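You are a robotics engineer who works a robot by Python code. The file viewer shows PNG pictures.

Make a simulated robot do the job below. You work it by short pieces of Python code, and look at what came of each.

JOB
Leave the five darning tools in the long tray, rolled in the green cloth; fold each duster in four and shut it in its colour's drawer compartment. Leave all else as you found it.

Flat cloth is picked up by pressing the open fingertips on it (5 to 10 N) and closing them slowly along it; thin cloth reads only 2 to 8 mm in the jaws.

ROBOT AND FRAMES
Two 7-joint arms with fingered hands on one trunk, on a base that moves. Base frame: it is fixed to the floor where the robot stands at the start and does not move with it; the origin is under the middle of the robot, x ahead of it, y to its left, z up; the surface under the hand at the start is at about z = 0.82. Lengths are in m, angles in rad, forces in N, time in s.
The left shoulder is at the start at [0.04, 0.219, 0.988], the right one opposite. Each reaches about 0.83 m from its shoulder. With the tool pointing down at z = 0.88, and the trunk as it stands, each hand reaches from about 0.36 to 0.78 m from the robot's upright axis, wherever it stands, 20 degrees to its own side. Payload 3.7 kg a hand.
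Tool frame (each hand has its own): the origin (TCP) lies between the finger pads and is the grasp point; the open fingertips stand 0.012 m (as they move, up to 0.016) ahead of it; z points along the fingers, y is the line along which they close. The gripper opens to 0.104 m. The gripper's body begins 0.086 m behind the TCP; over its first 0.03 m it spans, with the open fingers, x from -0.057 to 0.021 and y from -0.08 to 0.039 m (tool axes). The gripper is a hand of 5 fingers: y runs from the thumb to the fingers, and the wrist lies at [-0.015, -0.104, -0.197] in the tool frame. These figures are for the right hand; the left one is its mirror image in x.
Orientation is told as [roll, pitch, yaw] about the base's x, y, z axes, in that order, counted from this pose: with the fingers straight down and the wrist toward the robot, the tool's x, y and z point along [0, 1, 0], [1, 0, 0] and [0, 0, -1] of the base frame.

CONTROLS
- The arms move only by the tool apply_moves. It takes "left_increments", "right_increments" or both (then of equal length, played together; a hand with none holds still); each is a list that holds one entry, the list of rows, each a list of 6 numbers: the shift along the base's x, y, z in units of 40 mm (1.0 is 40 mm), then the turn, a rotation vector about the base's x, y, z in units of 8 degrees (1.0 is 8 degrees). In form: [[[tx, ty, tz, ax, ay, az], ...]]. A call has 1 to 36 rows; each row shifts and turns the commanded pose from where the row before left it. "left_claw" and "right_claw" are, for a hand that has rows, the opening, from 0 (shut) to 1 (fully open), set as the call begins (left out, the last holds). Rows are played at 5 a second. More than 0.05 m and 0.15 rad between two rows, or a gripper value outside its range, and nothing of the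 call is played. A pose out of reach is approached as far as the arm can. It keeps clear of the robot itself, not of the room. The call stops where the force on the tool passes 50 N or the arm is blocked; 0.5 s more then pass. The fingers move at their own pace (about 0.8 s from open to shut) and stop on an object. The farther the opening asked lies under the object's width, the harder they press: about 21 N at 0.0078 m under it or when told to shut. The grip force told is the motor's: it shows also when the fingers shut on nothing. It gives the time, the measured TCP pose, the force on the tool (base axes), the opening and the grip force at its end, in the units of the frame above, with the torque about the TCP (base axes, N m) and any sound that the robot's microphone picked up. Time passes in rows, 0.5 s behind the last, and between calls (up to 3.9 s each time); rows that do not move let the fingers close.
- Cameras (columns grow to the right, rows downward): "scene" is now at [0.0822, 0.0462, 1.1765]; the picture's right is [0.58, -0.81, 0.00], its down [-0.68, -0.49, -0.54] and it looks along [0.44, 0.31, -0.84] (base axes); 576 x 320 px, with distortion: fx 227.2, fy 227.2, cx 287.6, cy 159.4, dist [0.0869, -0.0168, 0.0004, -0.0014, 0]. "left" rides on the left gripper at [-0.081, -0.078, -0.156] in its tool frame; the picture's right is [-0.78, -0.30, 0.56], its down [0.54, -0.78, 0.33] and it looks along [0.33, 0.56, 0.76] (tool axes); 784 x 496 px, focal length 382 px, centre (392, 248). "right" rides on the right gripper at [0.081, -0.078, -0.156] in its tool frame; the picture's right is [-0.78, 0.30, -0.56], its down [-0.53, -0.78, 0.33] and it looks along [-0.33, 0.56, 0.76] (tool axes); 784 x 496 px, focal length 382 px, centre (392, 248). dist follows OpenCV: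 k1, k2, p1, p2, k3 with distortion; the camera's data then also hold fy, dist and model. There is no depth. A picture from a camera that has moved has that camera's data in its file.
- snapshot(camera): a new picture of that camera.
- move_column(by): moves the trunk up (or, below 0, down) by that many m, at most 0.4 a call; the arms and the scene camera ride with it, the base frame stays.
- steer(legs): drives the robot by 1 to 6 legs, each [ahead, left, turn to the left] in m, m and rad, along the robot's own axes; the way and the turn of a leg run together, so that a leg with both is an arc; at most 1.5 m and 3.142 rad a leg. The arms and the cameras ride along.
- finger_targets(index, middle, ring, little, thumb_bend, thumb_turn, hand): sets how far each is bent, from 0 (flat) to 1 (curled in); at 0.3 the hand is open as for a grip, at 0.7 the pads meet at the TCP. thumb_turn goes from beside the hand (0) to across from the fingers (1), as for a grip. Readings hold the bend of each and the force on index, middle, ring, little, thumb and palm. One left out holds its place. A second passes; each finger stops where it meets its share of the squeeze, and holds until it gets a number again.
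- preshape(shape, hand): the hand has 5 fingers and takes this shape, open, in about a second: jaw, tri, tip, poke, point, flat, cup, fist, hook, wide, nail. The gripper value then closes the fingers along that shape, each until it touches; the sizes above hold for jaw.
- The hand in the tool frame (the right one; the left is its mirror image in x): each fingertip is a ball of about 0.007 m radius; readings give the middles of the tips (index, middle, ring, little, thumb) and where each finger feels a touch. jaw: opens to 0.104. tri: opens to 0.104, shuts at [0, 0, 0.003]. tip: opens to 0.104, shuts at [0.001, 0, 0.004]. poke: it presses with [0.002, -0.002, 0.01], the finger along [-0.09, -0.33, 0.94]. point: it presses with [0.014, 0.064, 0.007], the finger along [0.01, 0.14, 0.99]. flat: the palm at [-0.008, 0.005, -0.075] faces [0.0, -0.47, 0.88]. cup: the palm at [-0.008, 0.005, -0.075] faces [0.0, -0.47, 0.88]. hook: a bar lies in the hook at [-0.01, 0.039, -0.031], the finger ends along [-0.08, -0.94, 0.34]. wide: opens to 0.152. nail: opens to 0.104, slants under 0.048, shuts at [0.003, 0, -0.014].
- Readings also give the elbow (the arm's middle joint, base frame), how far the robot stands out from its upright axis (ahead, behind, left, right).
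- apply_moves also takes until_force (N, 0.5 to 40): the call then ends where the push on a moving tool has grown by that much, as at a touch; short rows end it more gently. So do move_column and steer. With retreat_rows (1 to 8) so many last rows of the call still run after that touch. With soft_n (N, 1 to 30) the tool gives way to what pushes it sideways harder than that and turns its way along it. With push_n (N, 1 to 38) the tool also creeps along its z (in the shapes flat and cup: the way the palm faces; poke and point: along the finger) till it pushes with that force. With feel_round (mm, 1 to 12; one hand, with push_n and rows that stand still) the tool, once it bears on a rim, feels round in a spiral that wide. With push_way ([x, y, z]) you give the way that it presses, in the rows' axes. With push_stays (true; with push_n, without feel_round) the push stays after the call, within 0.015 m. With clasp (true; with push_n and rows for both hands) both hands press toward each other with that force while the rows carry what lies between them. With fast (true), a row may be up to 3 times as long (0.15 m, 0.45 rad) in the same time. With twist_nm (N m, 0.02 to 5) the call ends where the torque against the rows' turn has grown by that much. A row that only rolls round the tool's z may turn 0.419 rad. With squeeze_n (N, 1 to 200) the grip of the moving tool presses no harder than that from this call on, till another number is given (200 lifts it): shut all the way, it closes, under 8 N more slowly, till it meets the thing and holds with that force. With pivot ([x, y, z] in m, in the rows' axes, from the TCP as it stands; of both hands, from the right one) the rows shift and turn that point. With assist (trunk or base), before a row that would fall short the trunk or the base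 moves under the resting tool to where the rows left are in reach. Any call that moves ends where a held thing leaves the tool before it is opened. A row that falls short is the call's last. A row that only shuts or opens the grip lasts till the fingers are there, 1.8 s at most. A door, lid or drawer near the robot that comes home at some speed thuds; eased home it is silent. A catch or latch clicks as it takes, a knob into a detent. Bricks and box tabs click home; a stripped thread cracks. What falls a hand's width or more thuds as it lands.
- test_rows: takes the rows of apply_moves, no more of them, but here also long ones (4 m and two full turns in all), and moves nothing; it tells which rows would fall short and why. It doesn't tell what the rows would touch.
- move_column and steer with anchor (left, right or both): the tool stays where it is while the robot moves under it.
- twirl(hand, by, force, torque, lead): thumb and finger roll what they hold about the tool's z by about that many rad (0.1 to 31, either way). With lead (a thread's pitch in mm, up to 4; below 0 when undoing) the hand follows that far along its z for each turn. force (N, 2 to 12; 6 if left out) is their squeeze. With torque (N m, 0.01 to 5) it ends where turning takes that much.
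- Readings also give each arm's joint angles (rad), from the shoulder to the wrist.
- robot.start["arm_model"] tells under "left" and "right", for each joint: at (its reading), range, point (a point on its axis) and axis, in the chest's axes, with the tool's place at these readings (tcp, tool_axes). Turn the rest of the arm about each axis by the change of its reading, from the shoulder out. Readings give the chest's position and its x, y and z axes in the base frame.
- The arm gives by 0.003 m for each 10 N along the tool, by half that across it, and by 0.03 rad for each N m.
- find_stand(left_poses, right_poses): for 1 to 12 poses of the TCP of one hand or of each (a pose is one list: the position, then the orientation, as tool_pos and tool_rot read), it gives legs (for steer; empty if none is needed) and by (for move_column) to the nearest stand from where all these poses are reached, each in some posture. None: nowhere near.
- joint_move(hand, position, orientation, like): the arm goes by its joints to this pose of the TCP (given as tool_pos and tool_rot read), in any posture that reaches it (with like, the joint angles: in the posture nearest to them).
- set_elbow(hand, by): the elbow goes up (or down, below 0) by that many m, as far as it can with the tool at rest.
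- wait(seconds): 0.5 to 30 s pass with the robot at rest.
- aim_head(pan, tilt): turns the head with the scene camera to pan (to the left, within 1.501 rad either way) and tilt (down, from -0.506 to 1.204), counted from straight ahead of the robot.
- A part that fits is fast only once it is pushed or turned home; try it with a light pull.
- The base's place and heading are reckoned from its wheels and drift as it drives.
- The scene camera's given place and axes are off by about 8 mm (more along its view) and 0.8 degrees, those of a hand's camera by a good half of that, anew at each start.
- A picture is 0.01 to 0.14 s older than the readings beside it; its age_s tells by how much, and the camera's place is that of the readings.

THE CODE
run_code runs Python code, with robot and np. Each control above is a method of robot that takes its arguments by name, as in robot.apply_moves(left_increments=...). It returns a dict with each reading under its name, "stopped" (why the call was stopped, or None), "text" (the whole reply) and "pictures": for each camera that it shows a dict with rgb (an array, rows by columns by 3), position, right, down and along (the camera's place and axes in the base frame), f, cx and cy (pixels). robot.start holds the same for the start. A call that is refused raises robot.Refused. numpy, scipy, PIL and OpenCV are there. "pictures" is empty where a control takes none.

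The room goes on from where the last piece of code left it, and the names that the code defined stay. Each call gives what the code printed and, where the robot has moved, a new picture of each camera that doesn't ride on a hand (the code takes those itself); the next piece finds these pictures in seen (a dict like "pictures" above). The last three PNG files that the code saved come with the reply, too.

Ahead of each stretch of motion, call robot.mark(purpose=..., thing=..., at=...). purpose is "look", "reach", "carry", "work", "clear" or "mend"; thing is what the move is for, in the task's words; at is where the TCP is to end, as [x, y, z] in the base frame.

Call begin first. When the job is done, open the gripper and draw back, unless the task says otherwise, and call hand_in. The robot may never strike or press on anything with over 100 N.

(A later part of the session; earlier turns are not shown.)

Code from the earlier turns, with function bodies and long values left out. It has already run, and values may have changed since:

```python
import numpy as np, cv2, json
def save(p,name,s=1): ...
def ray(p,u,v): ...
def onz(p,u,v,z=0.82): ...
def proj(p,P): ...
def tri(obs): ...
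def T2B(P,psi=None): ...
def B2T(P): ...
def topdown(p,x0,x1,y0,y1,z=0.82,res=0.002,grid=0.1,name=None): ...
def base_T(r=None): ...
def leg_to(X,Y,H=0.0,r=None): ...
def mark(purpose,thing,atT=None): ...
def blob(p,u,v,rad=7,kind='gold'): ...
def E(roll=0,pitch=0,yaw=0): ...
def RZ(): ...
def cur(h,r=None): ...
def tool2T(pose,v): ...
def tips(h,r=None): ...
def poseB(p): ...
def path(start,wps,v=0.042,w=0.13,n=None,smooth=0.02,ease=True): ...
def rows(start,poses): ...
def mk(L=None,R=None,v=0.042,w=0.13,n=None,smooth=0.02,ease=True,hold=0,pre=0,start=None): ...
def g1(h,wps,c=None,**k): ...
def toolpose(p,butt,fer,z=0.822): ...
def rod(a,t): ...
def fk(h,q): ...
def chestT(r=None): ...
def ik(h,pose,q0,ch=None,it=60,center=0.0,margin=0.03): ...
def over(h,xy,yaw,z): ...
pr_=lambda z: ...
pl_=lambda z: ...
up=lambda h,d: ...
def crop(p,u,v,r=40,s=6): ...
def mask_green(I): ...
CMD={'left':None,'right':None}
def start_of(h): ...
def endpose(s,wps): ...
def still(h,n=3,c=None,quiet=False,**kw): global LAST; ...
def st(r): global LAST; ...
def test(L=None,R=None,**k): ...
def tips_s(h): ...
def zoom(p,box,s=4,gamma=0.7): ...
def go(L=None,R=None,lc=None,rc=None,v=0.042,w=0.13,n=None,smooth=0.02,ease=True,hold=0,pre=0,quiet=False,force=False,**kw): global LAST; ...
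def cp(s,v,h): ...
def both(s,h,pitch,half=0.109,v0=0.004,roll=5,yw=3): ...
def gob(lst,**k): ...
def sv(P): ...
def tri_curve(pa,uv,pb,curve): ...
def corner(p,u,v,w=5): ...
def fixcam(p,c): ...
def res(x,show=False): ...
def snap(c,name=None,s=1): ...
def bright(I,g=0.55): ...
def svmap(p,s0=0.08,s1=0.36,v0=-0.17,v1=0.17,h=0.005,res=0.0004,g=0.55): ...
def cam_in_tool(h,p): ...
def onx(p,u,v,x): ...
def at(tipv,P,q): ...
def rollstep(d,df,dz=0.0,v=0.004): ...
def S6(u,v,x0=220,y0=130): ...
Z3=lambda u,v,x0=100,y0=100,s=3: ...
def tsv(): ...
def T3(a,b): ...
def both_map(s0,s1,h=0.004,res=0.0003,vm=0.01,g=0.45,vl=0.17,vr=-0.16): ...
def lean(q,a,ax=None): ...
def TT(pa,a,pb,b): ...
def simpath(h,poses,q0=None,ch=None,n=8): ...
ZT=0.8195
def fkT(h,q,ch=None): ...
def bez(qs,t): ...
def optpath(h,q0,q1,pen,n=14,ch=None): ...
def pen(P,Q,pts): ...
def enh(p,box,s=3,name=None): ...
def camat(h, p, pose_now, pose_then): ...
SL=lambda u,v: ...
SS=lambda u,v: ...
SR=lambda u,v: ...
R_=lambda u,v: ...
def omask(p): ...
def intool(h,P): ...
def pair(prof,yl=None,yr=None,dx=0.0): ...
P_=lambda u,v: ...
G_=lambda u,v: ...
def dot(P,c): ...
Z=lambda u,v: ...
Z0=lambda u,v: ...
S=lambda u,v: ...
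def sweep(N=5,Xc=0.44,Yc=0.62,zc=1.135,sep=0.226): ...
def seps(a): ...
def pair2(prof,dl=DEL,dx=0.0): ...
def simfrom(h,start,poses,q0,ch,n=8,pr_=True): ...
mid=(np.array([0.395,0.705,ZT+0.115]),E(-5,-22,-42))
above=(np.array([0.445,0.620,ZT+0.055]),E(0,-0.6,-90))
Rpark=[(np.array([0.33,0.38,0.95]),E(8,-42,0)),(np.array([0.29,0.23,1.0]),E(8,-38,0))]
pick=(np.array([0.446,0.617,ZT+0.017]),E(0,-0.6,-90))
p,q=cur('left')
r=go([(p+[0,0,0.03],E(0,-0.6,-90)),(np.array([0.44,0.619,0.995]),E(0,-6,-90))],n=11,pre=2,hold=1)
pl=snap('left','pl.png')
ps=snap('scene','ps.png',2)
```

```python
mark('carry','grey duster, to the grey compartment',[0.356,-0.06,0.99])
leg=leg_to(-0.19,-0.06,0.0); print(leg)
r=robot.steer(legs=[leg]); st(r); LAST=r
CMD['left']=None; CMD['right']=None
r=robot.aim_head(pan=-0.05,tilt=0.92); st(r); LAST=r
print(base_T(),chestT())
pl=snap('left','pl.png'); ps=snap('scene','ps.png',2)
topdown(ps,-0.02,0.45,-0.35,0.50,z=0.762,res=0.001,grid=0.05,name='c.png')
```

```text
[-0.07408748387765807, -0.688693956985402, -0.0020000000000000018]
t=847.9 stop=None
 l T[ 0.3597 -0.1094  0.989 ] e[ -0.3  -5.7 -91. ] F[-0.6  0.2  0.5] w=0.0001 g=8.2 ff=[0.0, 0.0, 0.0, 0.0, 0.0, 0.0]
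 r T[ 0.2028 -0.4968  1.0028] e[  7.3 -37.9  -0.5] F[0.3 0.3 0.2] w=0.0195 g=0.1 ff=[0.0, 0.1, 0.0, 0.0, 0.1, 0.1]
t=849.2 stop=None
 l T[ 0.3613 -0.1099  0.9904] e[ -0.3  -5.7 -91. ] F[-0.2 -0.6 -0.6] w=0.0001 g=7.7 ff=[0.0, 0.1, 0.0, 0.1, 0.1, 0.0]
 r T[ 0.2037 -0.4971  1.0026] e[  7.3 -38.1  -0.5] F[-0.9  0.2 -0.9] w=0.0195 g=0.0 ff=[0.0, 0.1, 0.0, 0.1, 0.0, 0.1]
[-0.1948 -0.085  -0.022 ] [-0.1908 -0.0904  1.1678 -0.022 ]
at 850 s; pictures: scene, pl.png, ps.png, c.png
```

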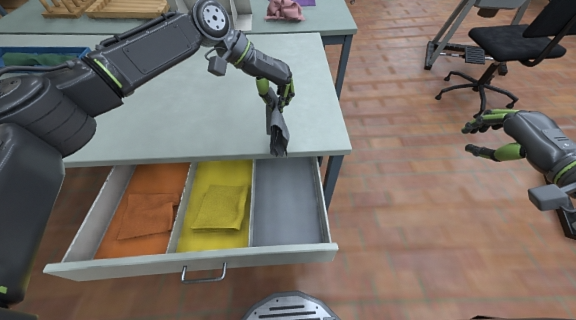

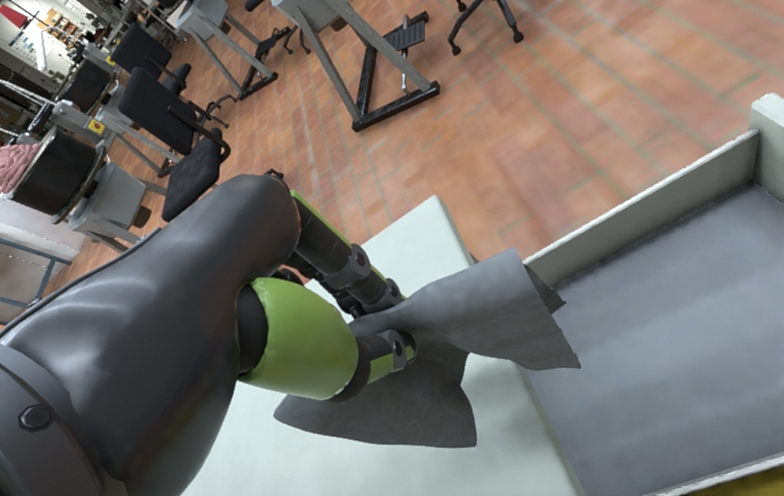

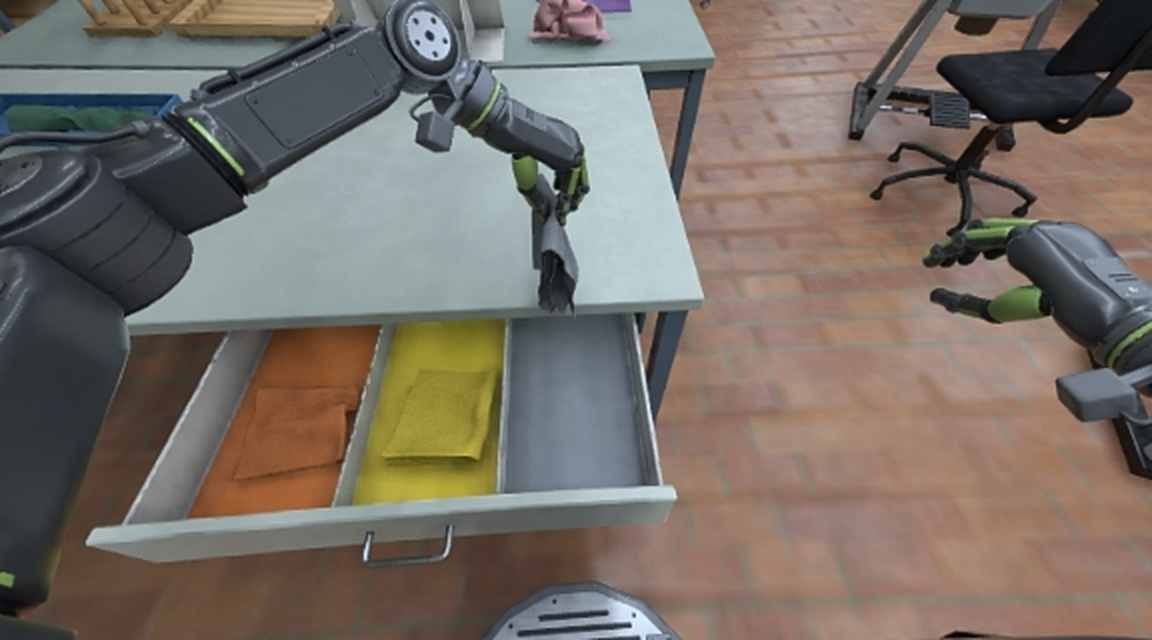

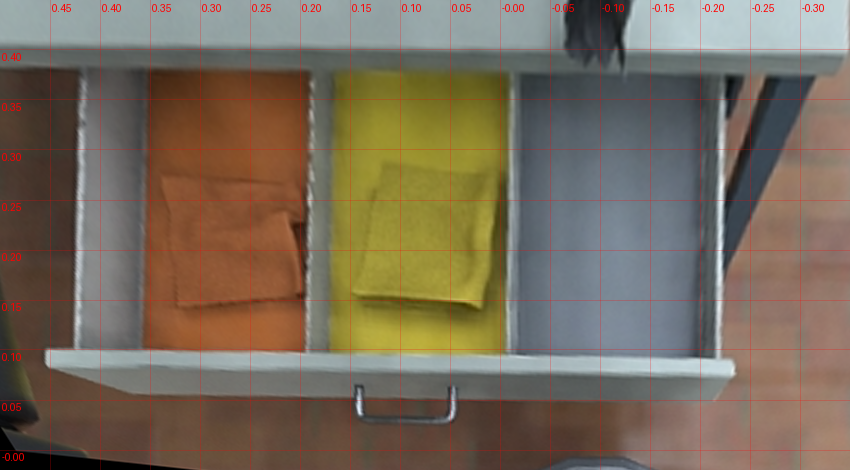

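```python
for nm,uv,z in [('wall',(530,257),0.762),('wall',(650,190),0.762),('wall',(755,132),0.762),('div',(660,491),0.728),('div',(780,458),0.728),('floor/wall',(600,270),0.68),('floor/wall',(753,183),0.68),('table edge',(545,415),ZT),('table corner',(434,195),ZT)]:
    print(nm,np.round(B2T(onz(pl,*uv,z=z)),4))
for nm,uv,z in [('wall',(316.5,158),0.762),('wall',(331,242),0.762),('div',(253.7,160),0.728),('div',(249.3,246),0.728),('table corner',(351.5,149),ZT),('panel',(338,243.5),0.79),('panel',(46,265),0.79)]:
    print('S',nm,np.round(B2T(onz(ps,*uv,z=z)),4))
print('crease near end',TT(pl,(517,250),ps,(274,126)))
zoom(ps,(240,70,320,170),8,0.7).save('a.png')
print(LAST['left_joint angles'])
```

```text
wall [ 0.2991 -0.2241  0.762 ]
wall [ 0.1748 -0.2194  0.762 ]
wall [ 0.0859 -0.2155  0.762 ]
div [ 0.3144 -0.0103  0.728 ]
div [ 0.2332 -0.006   0.728 ]
floor/wall [ 0.2466 -0.2099  0.68  ]
floor/wall [ 0.0829 -0.212   0.68  ]
table edge [ 0.3483 -0.0731  0.8195]
table corner [ 0.3481 -0.3246  0.8195]
S wall [ 0.3663 -0.2226  0.762 ]
S wall [ 0.0924 -0.2196  0.762 ]
S div [ 0.3984 -0.0091  0.728 ]
S div [ 0.1075 -0.0051  0.728 ]
S table corner [ 0.3501 -0.3232  0.8195]
S panel [ 0.0794 -0.2302  0.79  ]
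S panel [0.0895 0.4282 0.79  ]
crease near end (array([ 0.2883, -0.0925,  0.9982]), np.float64(0.0037))
[1.506, 0.335, -1.419, 1.124, 2.019, -1.152, -0.887]
at 850 s; pictures: a.png
```

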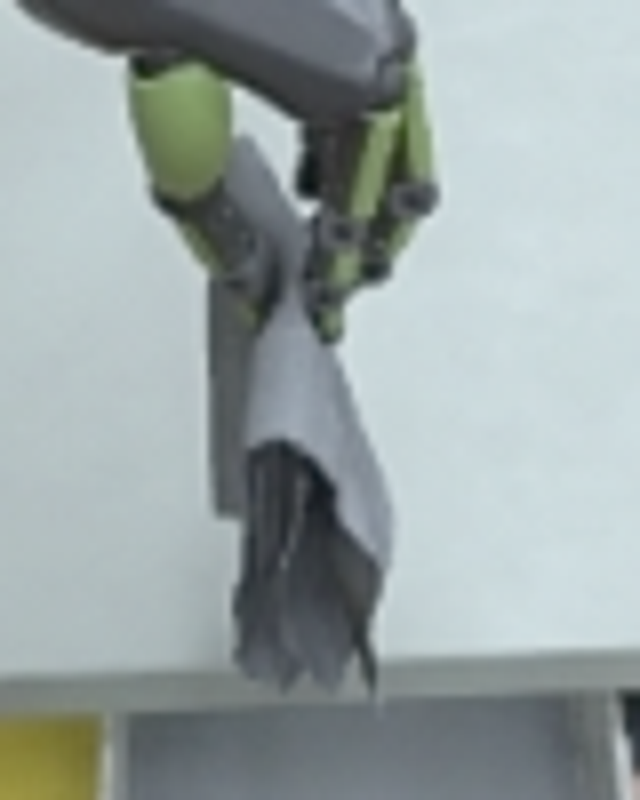

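```python
XD=0.225; YW=-90.8
P1=[(np.array([0.27,-0.20,0.985]),E(0,-12,YW)),(np.array([XD,-0.268,0.94]),E(0,-24,YW)),(np.array([XD,-0.270,0.862]),E(0,-34,YW))]
P2=[(np.array([XD,-0.235,0.822]),E(0,-40,YW)),(np.array([XD,-0.17,0.814]),E(0,-42,YW)),(np.array([XD,-0.115,0.787]),E(0,-40,YW)),(np.array([XD,-0.082,0.758]),E(0,-37,YW))]
print(simpath('left',P1+P2))
print('\n'.join(l for l in robot.test_rows(**mk(P1+P2,None,n=30))['text'].split('\n') if 'fingertips' not in l)[:800])
mark('carry','grey duster, into the grey compartment',P2[-1][0])
r=go(P1,n=16,hold=2)
pl=snap('left','pl.png'); ps=snap('scene','ps.png',2)
zoom(ps,(280,130,420,270),6,0.7).save('a.png')
```

```text
[ 0.27  -0.2    0.985] [ 1.4   0.33 -1.38  1.51  1.79 -0.92 -0.51] 0.0 elbow [0.16 0.2  1.12]
[ 0.225 -0.268  0.94 ] [ 1.19  0.26 -1.37  1.59  1.62 -0.67 -0.48] 0.0 elbow [0.14 0.18 1.06]
[ 0.225 -0.27   0.862] [ 0.86  0.25 -1.23  1.46  1.77 -0.6  -0.97] 0.0 elbow [0.1  0.18 0.97]
[ 0.225 -0.235  0.822] [ 0.63  0.27 -1.01  1.39  1.9  -0.73 -1.33] 0.0 elbow [0.05 0.19 0.92]
[ 0.225 -0.17   0.814] [ 0.5   0.36 -0.83  1.43  1.94 -0.89 -1.43] 0.0 elbow [0.01 0.22 0.91]
[ 0.225 -0.115  0.787] [ 0.42  0.41 -0.7   1.41  1.92 -1.02 -1.5 ] 0.0 elbow [-0.01  0.24  0.91]
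[ 0.225 -0.082  0.758] [ 0.38  0.42 -0.62  1.35  1.86 -1.11 -1.55] 0.0 elbow [-0.02  0.24  0.9 ]
[ 0.3779  0.4152 -0.6196  1.3482  1.8637 -1.1053 -1.5517]
every row is in reach
t=854.1 stop=None
 l T[ 0.224  -0.2692  0.8623] e[  0.1 -33.9 -90.5] F[-0.4 -0.2 -0.3] w=0.0001 g=8.2 ff=[0.0, 0.0, 0.0, 0.1, 0.0, 0.1]
 r T[ 0.2035 -0.4976  1.0023] e[  7.3 -38.1  -0.5] F[0.1 0.2 0. ] w=0.0195 g=0.1 ff=[0.0, 0.0, 0.0, 0.1, 0.0, 0.1]
at 855 s; pictures: scene, pl.png, ps.png, a.png
```

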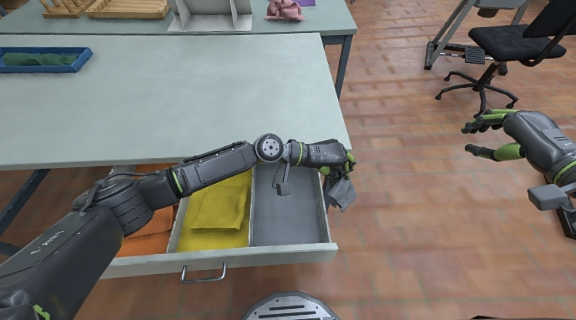

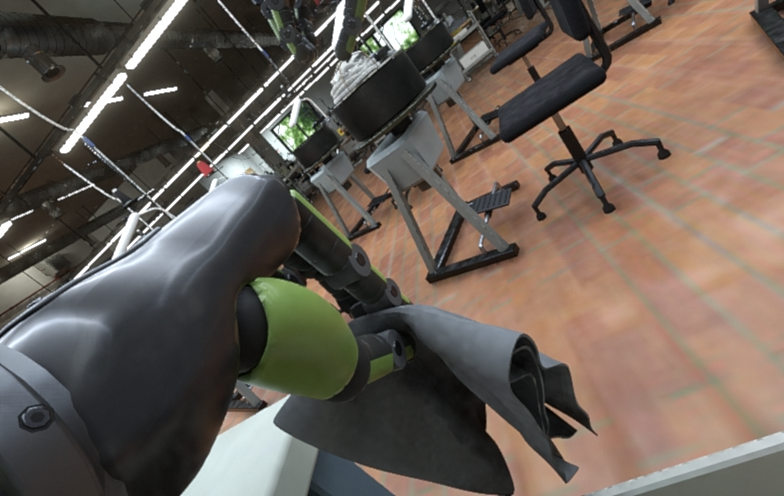

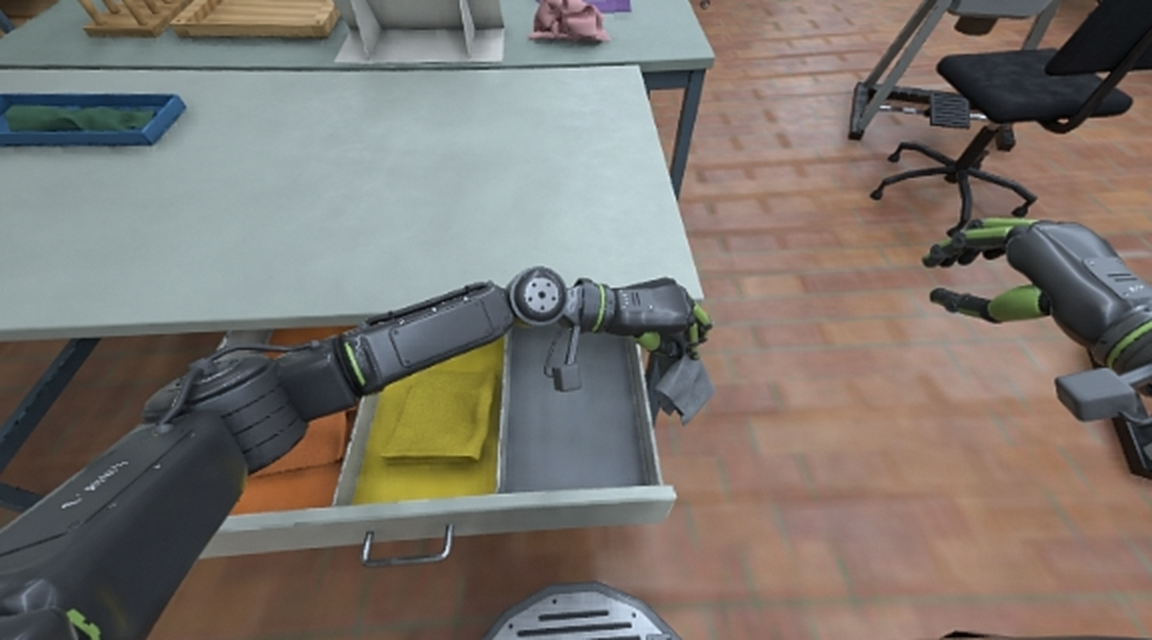

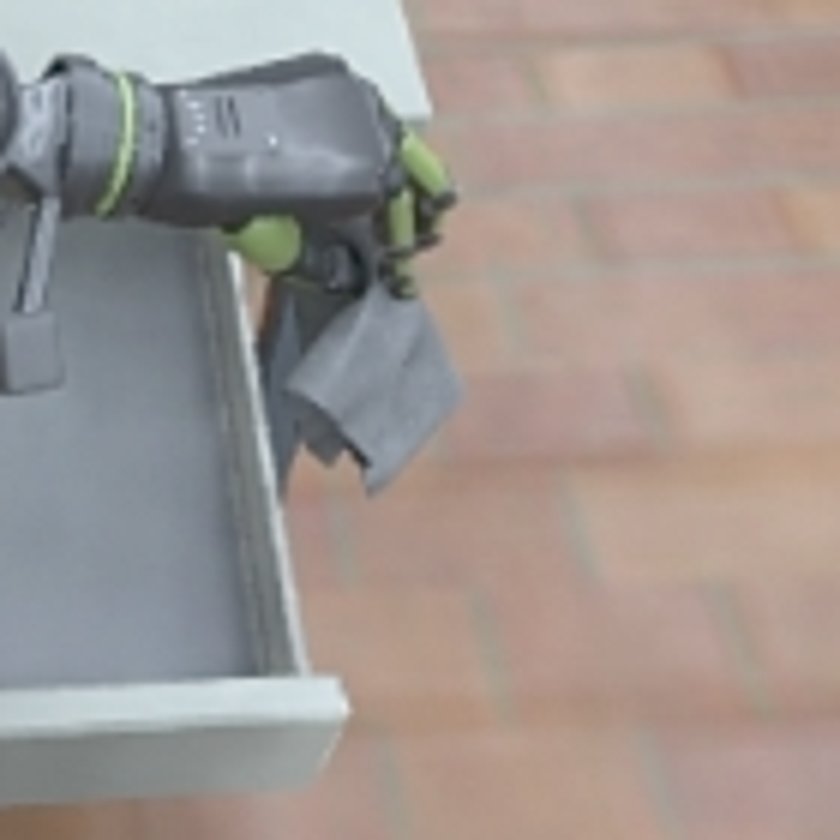

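```python
r=go(P2[:2],n=10,smooth=0.012,hold=1)
pl=snap('left','pl.png'); ps=snap('scene','ps.png',2)
zoom(ps,(250,130,390,270),6,0.7).save('a.png')
```

```text
t=857.0 stop=None
 l T[ 0.2231 -0.167   0.8126] e[ -0.1 -41.8 -90.5] F[-0.6 -0.1 -1.3] w=0.0001 g=7.3 ff=[0.0, 0.0, 0.1, 0.0, 0.0, 0.1]
 r T[ 0.2033 -0.4974  1.0023] e[  7.3 -38.1  -0.5] F[ 0.2 -0.2 -0.3] w=0.0195 g=0.0 ff=[0.0, 0.1, 0.0, 0.1, 0.1, 0.0]
at 857 s; pictures: scene, pl.png, ps.png, a.png
```

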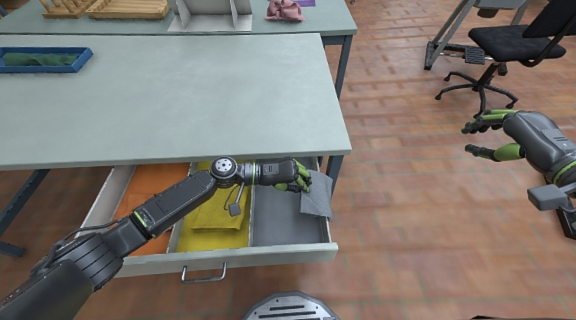

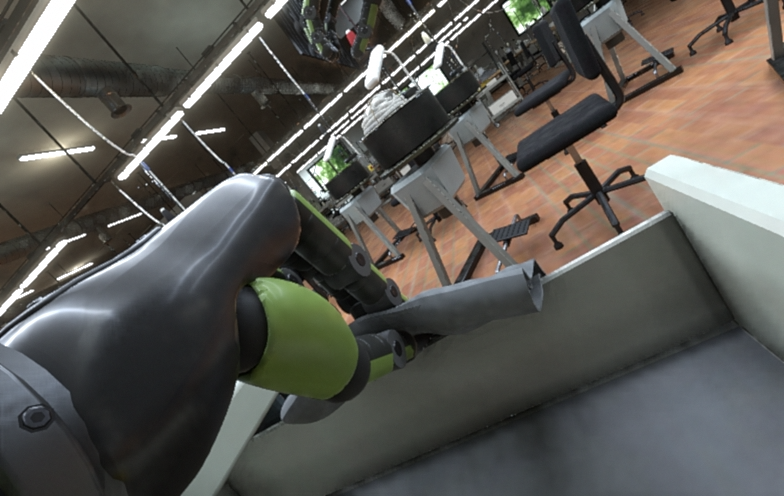

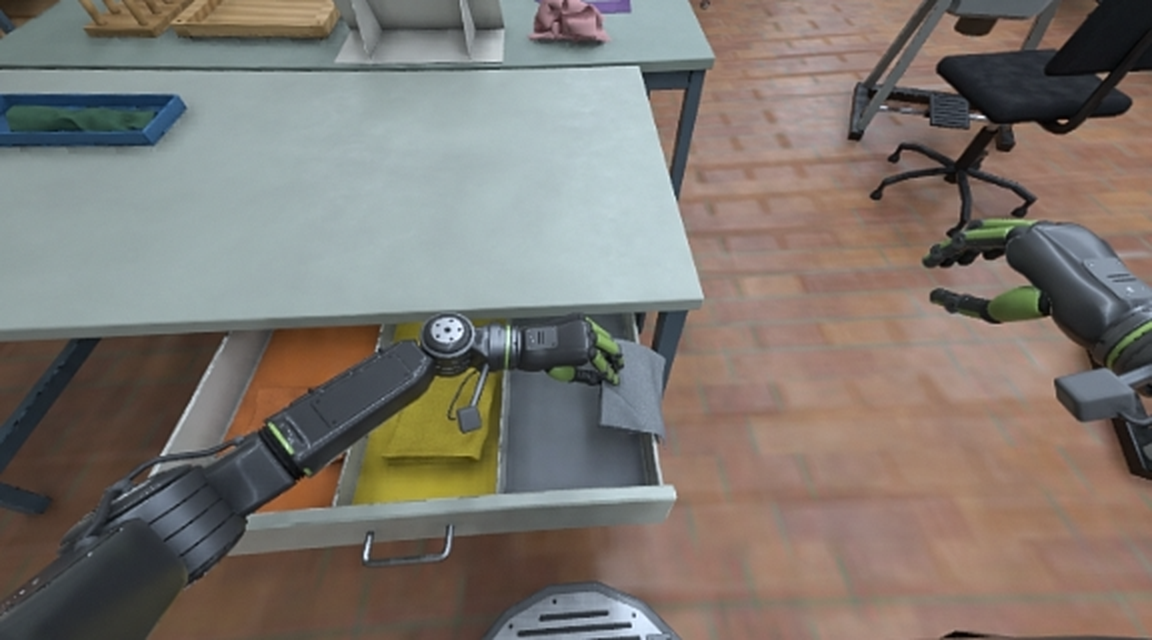

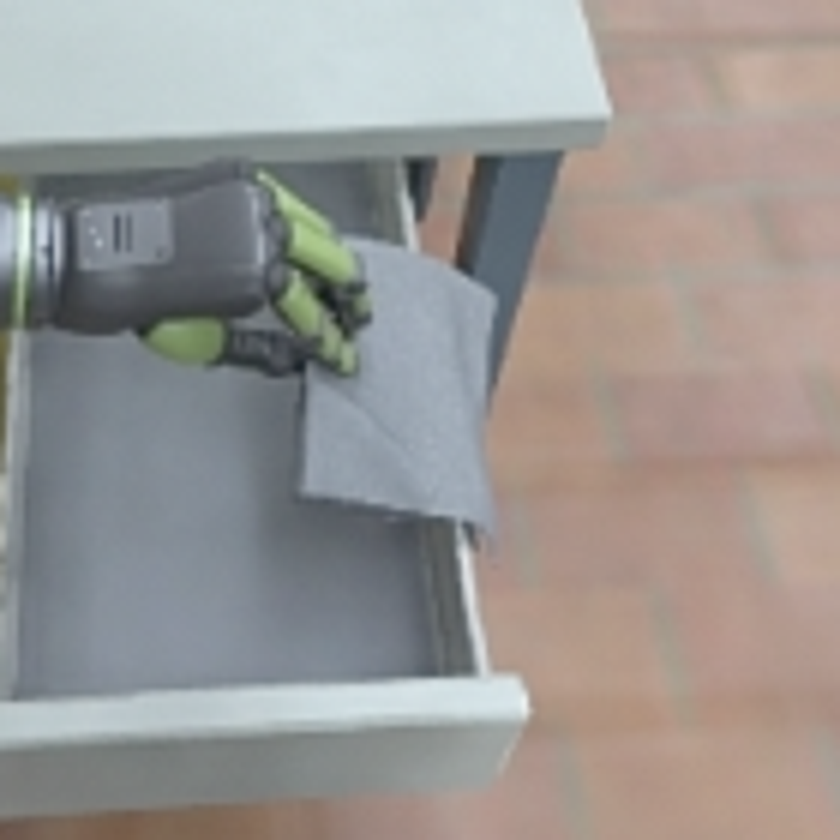

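```python
r=go(P2[2:],n=10,smooth=0.012,hold=2)
pl=snap('left','pl.png'); ps=snap('scene','ps.png',2)
zoom(ps,(220,130,360,270),6,0.7).save('a.png')
```

```text
t=859.9 stop=None
 l T[ 0.2222 -0.0806  0.7571] e[ -0.  -37.  -90.5] F[ 0.2 -0.2 -0.7] w=0.0001 g=7.3 ff=[0.1, 0.0, 0.0, 0.0, 0.0, 0.0]
 r T[ 0.2026 -0.4975  1.0024] e[  7.3 -38.1  -0.5] F[ 0.2 -0.2  0.1] w=0.0195 g=0.0 ff=[0.0, 0.1, 0.0, 0.0, 0.0, 0.1]
at 860 s; pictures: scene, pl.png, ps.png, a.png
```

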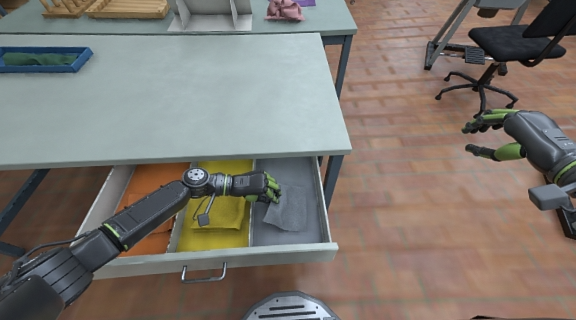

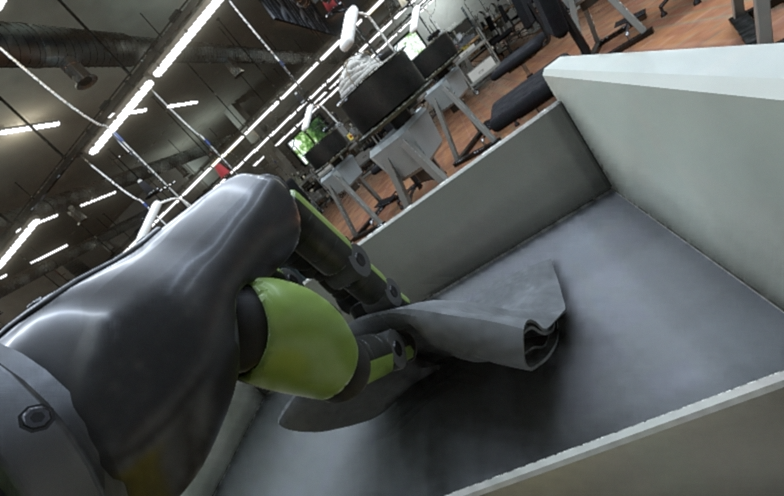

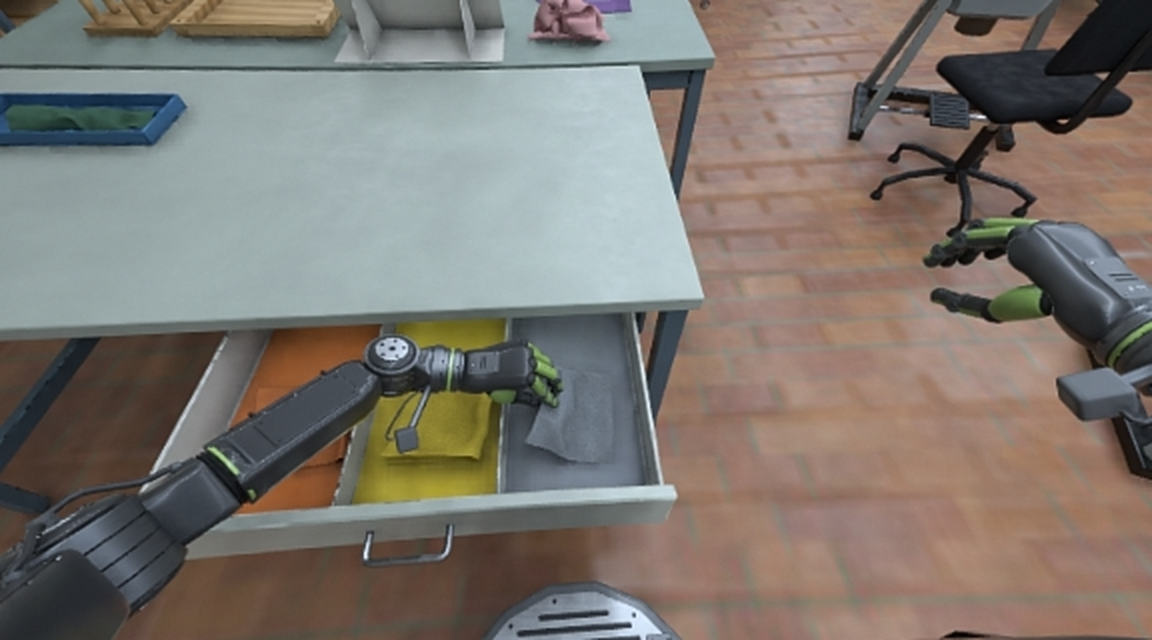

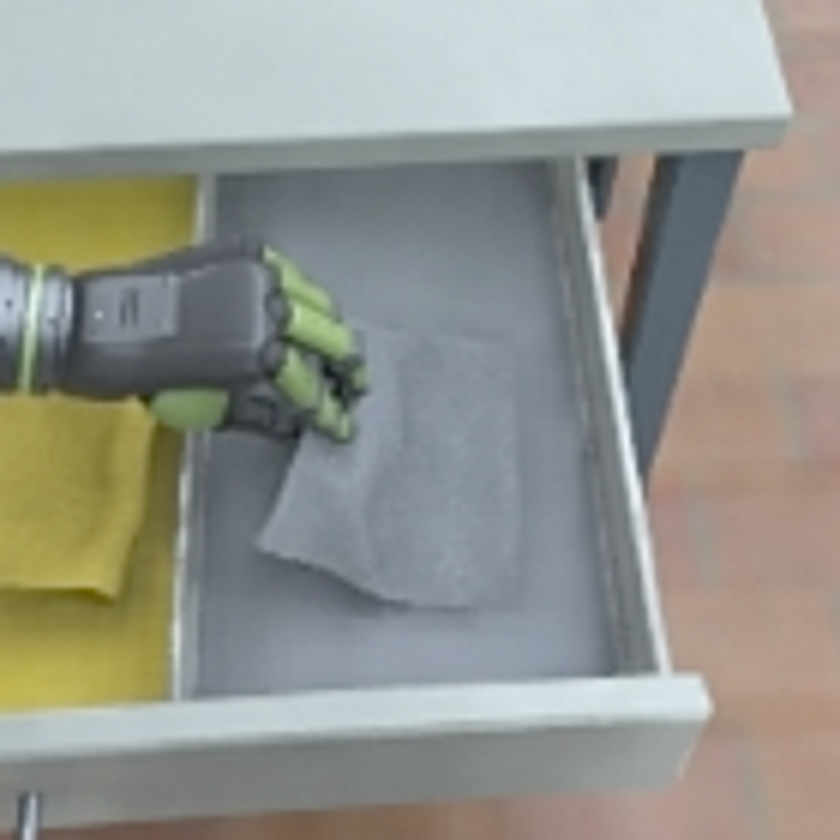

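```python
for uv in [(553,261),(470,275)]: print(np.round(B2T(onz(pl,*uv,z=0.686)),4))
for uv in [(305.5,188),(305.5,230)]: print('S',np.round(B2T(onz(ps,*uv,z=0.686)),4))
print('crease end',TT(pl,(527,345),ps,(263,221)))
P3=[(np.array([XD,-0.072,0.742]),E(0,-30,YW)),(np.array([XD,-0.070,0.727]),E(0,-21,YW))]
mark('carry','grey duster, into the grey compartment',P3[-1][0])
r=go(P3,n=7,smooth=0.008,hold=1,until_force=3)
pl=snap('left','pl.png'); ps=snap('scene','ps.png',2)
zoom(ps,(220,130,360,270),6,0.7).save('a.png')
```

```text
[ 0.1463 -0.1656  0.686 ]
[ 0.2077 -0.2116  0.686 ]
S [ 0.2975 -0.1821  0.686 ]
S [ 0.154  -0.1652  0.686 ]
crease end (array([ 0.1696, -0.0419,  0.7361]), np.float64(0.0003))
t=861.9 stop=None
 l T[ 0.224  -0.0687  0.7263] e[  0.1 -21.  -90.5] F[-0.1 -0.4 -1.3] w=0.0001 g=7.5 ff=[0.1, 0.0, 0.0, 0.0, 0.0, 0.0]
 r T[ 0.2026 -0.4974  1.0023] e[  7.3 -38.1  -0.5] F[-0.3 -0.3 -0.2] w=0.0195 g=0.0 ff=[0.0, 0.0, 0.1, 0.0, 0.0, 0.0]
at 862 s; pictures: scene, pl.png, ps.png, a.png
```

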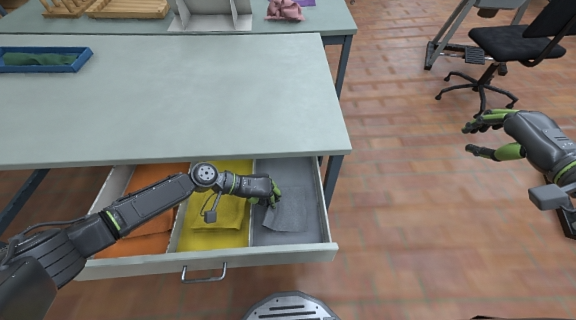

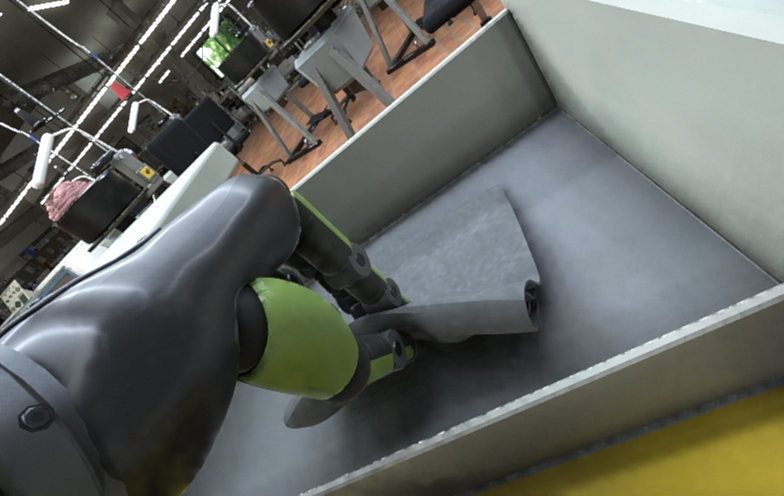

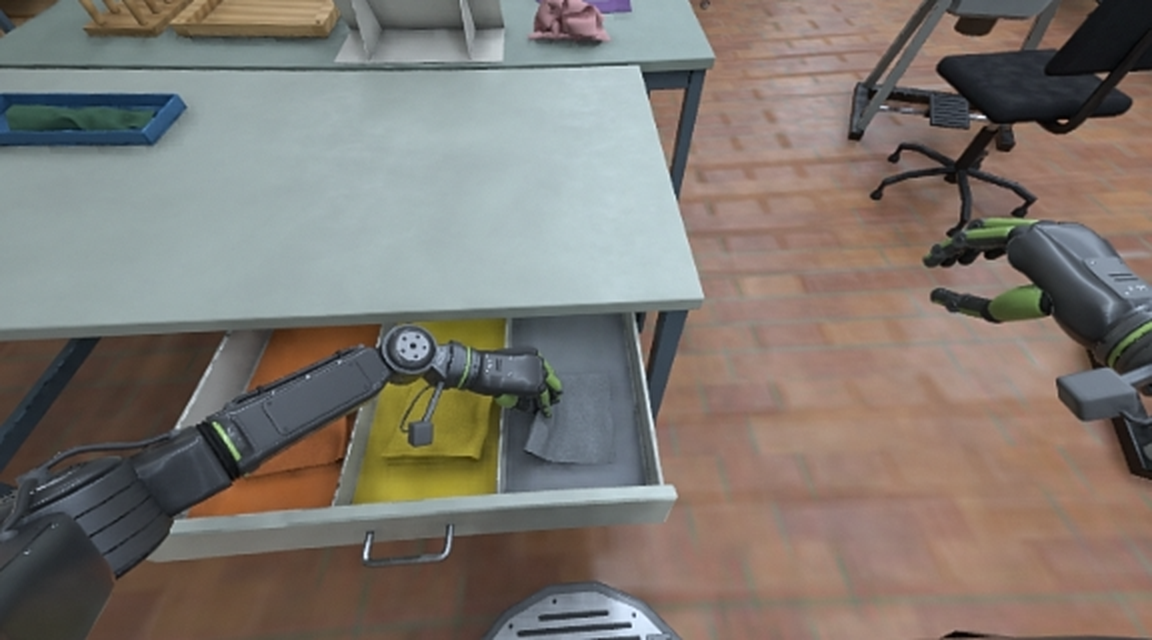

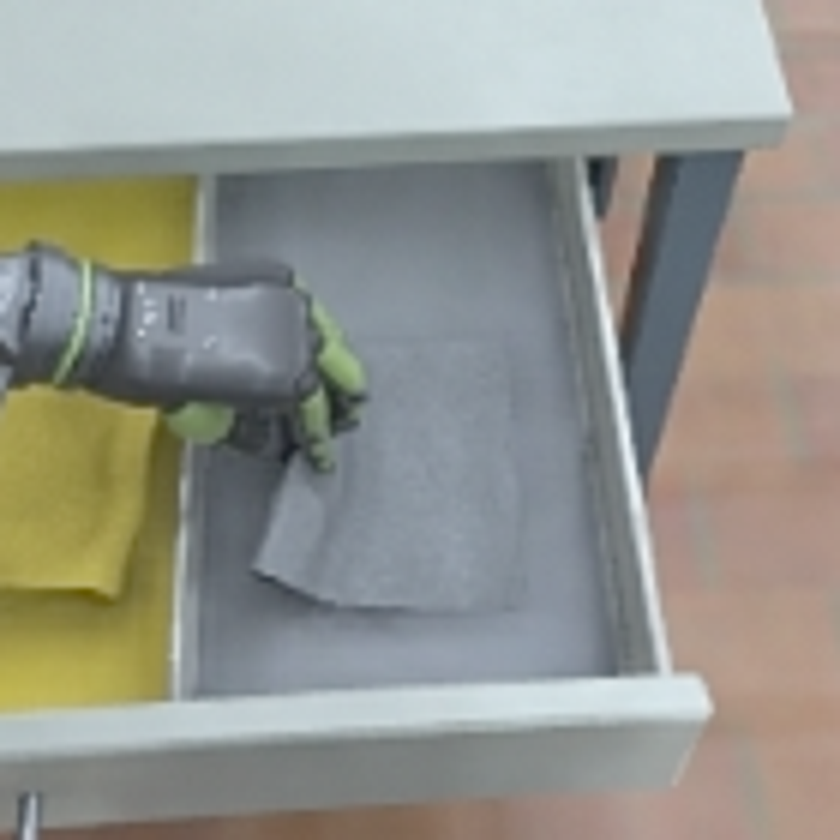

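```python
P4=[(np.array([XD,-0.058,0.748]),E(0,-23,YW)),(np.array([XD-0.005,-0.035,0.79]),E(0,-20,YW)),(np.array([0.21,-0.005,0.84]),E(0,-15,-85))]
mark('clear','grey duster, let go',P4[-1][0])
r=go(P4,lc=0.34,n=11,pre=3,smooth=0.01,hold=1)
pl=snap('left','pl.png'); ps=snap('scene','ps.png',2)
zoom(ps,(220,130,360,270),6,0.7).save('a.png')
```

```text
t=865.9 stop=None
 l T[ 0.2078 -0.0041  0.8402] e[  0.2 -15.2 -85.1] F[-0.3  0.9 -0.2] w=0.0352 g=0.1 ff=[0.0, 0.1, 0.1, 0.0, 0.0, 0.1]
 r T[ 0.2025 -0.4969  1.0025] e[  7.2 -38.2  -0.5] F[-0.8 -0.3  0.6] w=0.0195 g=0.1 ff=[0.1, 0.1, 0.0, 0.0, 0.0, 0.0]
at 866 s; pictures: scene, pl.png, ps.png, a.png
```

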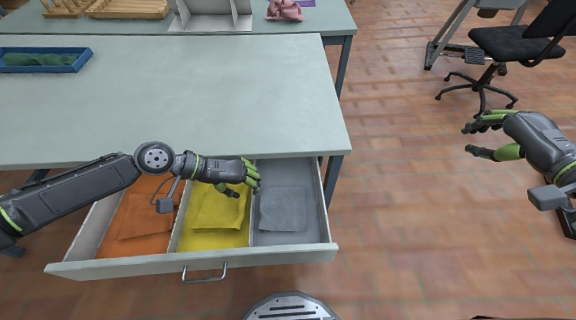

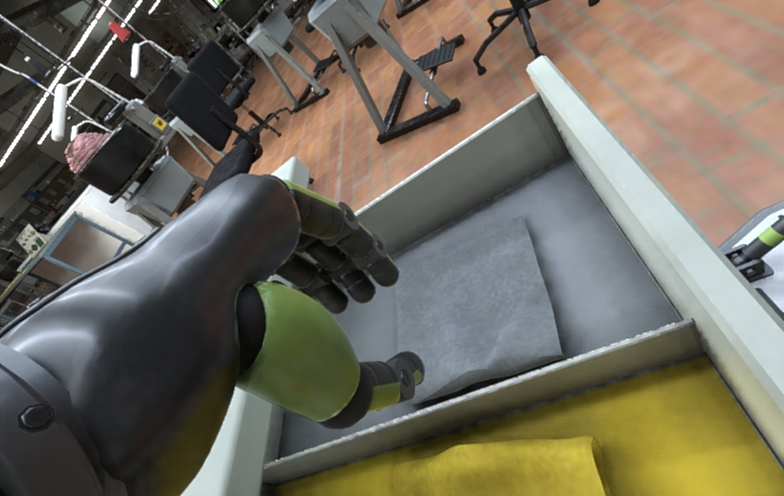

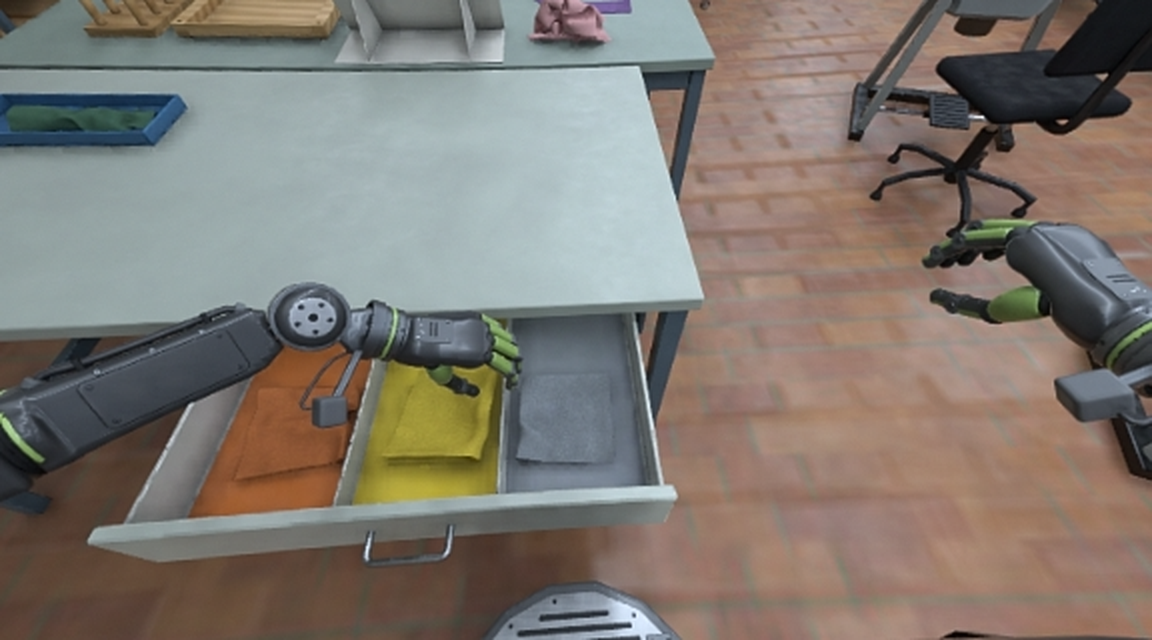

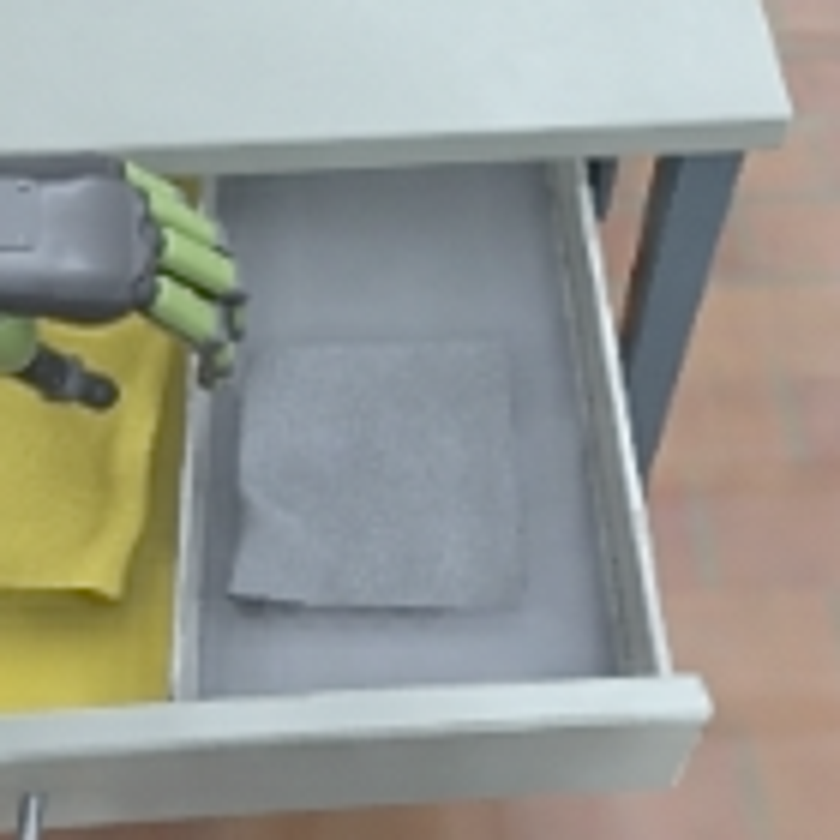

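```python
ims=[snap('scene') for _ in range(8)]
pa=dict(ims[0]); pa['rgb']=np.mean([p['rgb'].astype(float) for p in ims],0).round().astype(np.uint8)
topdown(pa,0.08,0.38,-0.25,0.46,z=0.69,res=0.0006,grid=0.05,name='c.png')
enh(pa,(100,170,330,260),5,'a.png')
topdown(pl,0.08,0.38,-0.25,0.15,z=0.69,res=0.0005,grid=0.05,name='b.png')
```

```text
at 866 s; pictures: c.png, a.png, b.png
```

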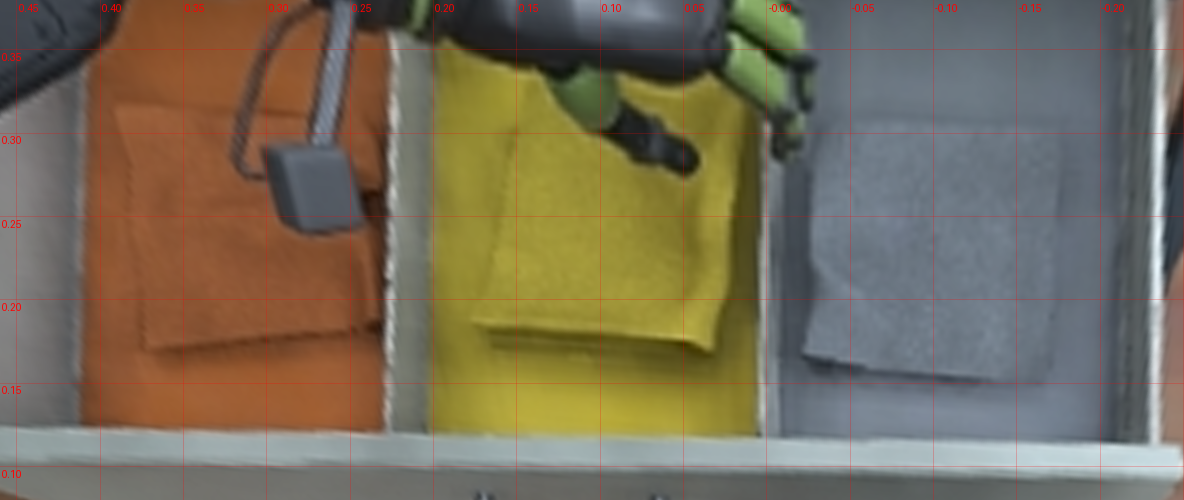

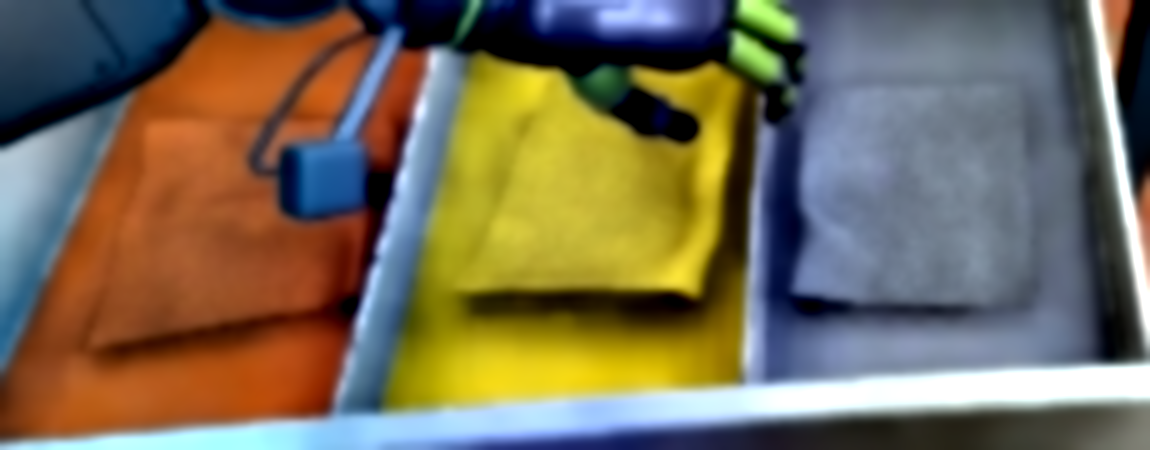

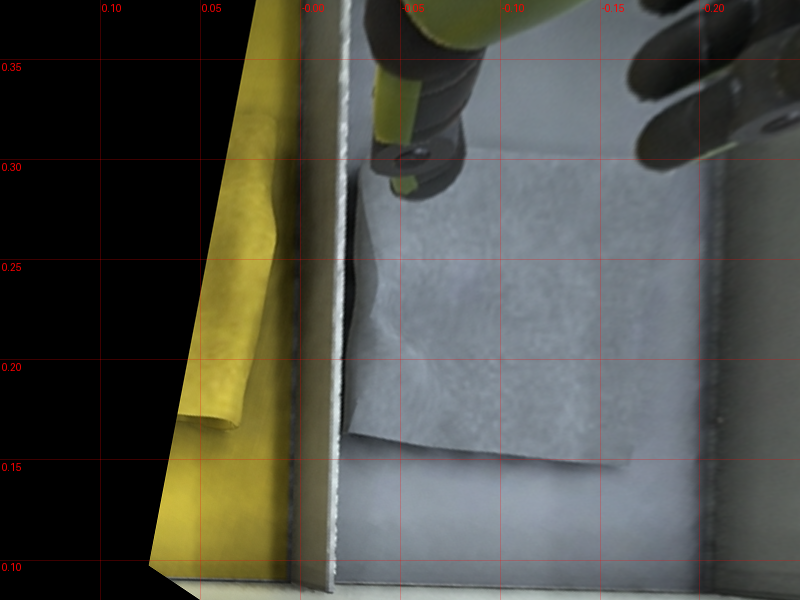

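```python
zoom(pa,(160,240,250,300),10,0.8).save('a.png')
for uv in [(184,281.5),(203,280.5),(222,278.5)]: print('bar',np.round(B2T(onz(pa,*uv,z=0.727)),4))
for uv in [(185,267),(225,263.5)]: print('post foot',np.round(B2T(onz(pa,*uv,z=0.727)),4))
for uv in [(45,271),(338,249)]: print('panel top outer',np.round(B2T(onz(pa,*uv,z=0.79)),4))
print(LAST['left_joint angles'],B2T(LAST['left_elbow']))
def trial(P,n=None):
    a=mk(P,None,n=n or 34)
    t=robot.test_rows(**a)['text']; return '\n'.join(l for l in t.split('\n') if 'fingertips' not in l)[:700]
for yw,pt in ((-20,-55),(-10,-55),(-30,-50)):
    P=[(np.array([0.12,0.06,0.87]),E(0,-25,-65)),(np.array([0.02,0.10,0.84]),E(0,-42,-40)),(np.array([-0.005,0.115,0.76]),E(0,pt,yw)),(np.array([0.035,0.11,0.725]),E(0,pt,yw)),(np.array([0.19,0.11,0.725]),E(0,pt,yw)),(np.array([0.345,0.11,0.725]),E(0,pt,yw))]
    print(yw,pt); simpath('left',P); print(trial(P))
```

```text
bar [0.0378 0.1497 0.727 ]
bar [0.0357 0.1046 0.727 ]
bar [0.0359 0.0593 0.727 ]
post foot [0.0701 0.1546 0.727 ]
post foot [0.0693 0.0559 0.727 ]
panel top outer [0.0764 0.4246 0.79  ]
panel top outer [ 0.0664 -0.227   0.79  ]
[0.895, 0.93, -1.26, 1.874, 1.789, -0.74, -0.892] [0.0186 0.3708 1.0442]
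-20 -55
[0.12 0.06 0.87] [ 0.53  1.45 -1.19  2.32  1.93 -0.18 -0.98] 0.0 elbow [-0.11  0.44  1.12]
[0.02 0.1  0.84] [-1.12  0.33  0.33  2.32  2.11 -0.67 -1.82] 0.0 elbow [-0.4   0.24  1.02]
[-0.005  0.115  0.76 ] [-0.92 -0.28  0.51  1.87  2.23 -1.16 -2.26] 0.0 elbow [-0.38  0.05  0.97]
[0.035 0.11  0.725] [-0.78 -0.23  0.47  1.74  2.21 -1.09 -2.3 ] 0.0 elbow [-0.36  0.07  0.94]
[0.19  0.11  0.725] [-0.43 -0.11  0.35  1.65  2.06 -0.8  -2.12] 0.0 elbow [-0.26  0.1   0.87]
[0.345 0.11  0.725] [ 0.02 -0.03  0.3   1.28  1.96 -0.69 -2.07] 0.0 elbow [-0.12  0.13  0.85]
every row is in reach
-10 -55
[0.12 0.06 0.87] [ 0.53  1.45 -1.19  2.32  1.93 -0.18 -0.98] 0.0 elbow [-0.11  0.44  1.12]
[0.02 0.1  0.84] [-1.12  0.33  0.33  2.32  2.11 -0.67 -1.82] 0.0 elbow [-0.4   0.24  1.02]
[-0.005  0.115  0.76 ] [-0.97 -0.37  0.46  1.89  2.33 -1.06 -2.4 ] 0.0 elbow [-0.39  0.03  0.99]
[0.035 0.11  0.725] [-0.83 -0.31  0.42  1.76  2.33 -0.99 -2.45] 0.0 elbow [-0.36  0.04  0.95]
[0.19  0.11  0.725] [-0.47 -0.2   0.33  1.68  2.17 -0.67 -2.29] 0.0 elbow [-0.27  0.07  0.88]
[0.345 0.11  0.725] [-0.02 -0.13  0.32  1.35  2.05 -0.54 -2.22] 0.0 elbow [-0.14  0.09  0.85]
every row is in reach
-30 -50
[0.12 0.06 0.87] [ 0.53  1.45 -1.19  2.32  1.93 -0.18 -0.98] 0.0 elbow [-0.11  0.44  1.12]
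[0.02 0.1  0.84] [-1.12  0.33  0.33  2.32  2.11 -0.67 -1.82] 0.0 elbow [-0.4   0.24  1.02]
[-0.005  0.115  0.76 ] [-0.91 -0.18  0.53  1.93  2.09 -1.17 -2.09] 0.0 elbow [-0.39  0.09  0.96]
[0.035 0.11  0.725] [-0.76 -0.14  0.48  1.8   2.04 -1.12 -2.11] 0.0 elbow [-0.35  0.1   0.93]
[0.19  0.11  0.725] [-0.4   0.01  0.34  1.67  1.88 -0.87 -1.89] 0.0 elbow [-0.25  0.14  0.87]
[0.345 0.11  0.725] [ 0.06  0.09  0.25  1.26  1.8  -0.78 -1.84] 0.0 elbow [-0.11  0.16  0.86]
every row is in reach
at 866 s; pictures: scene, a.png
```

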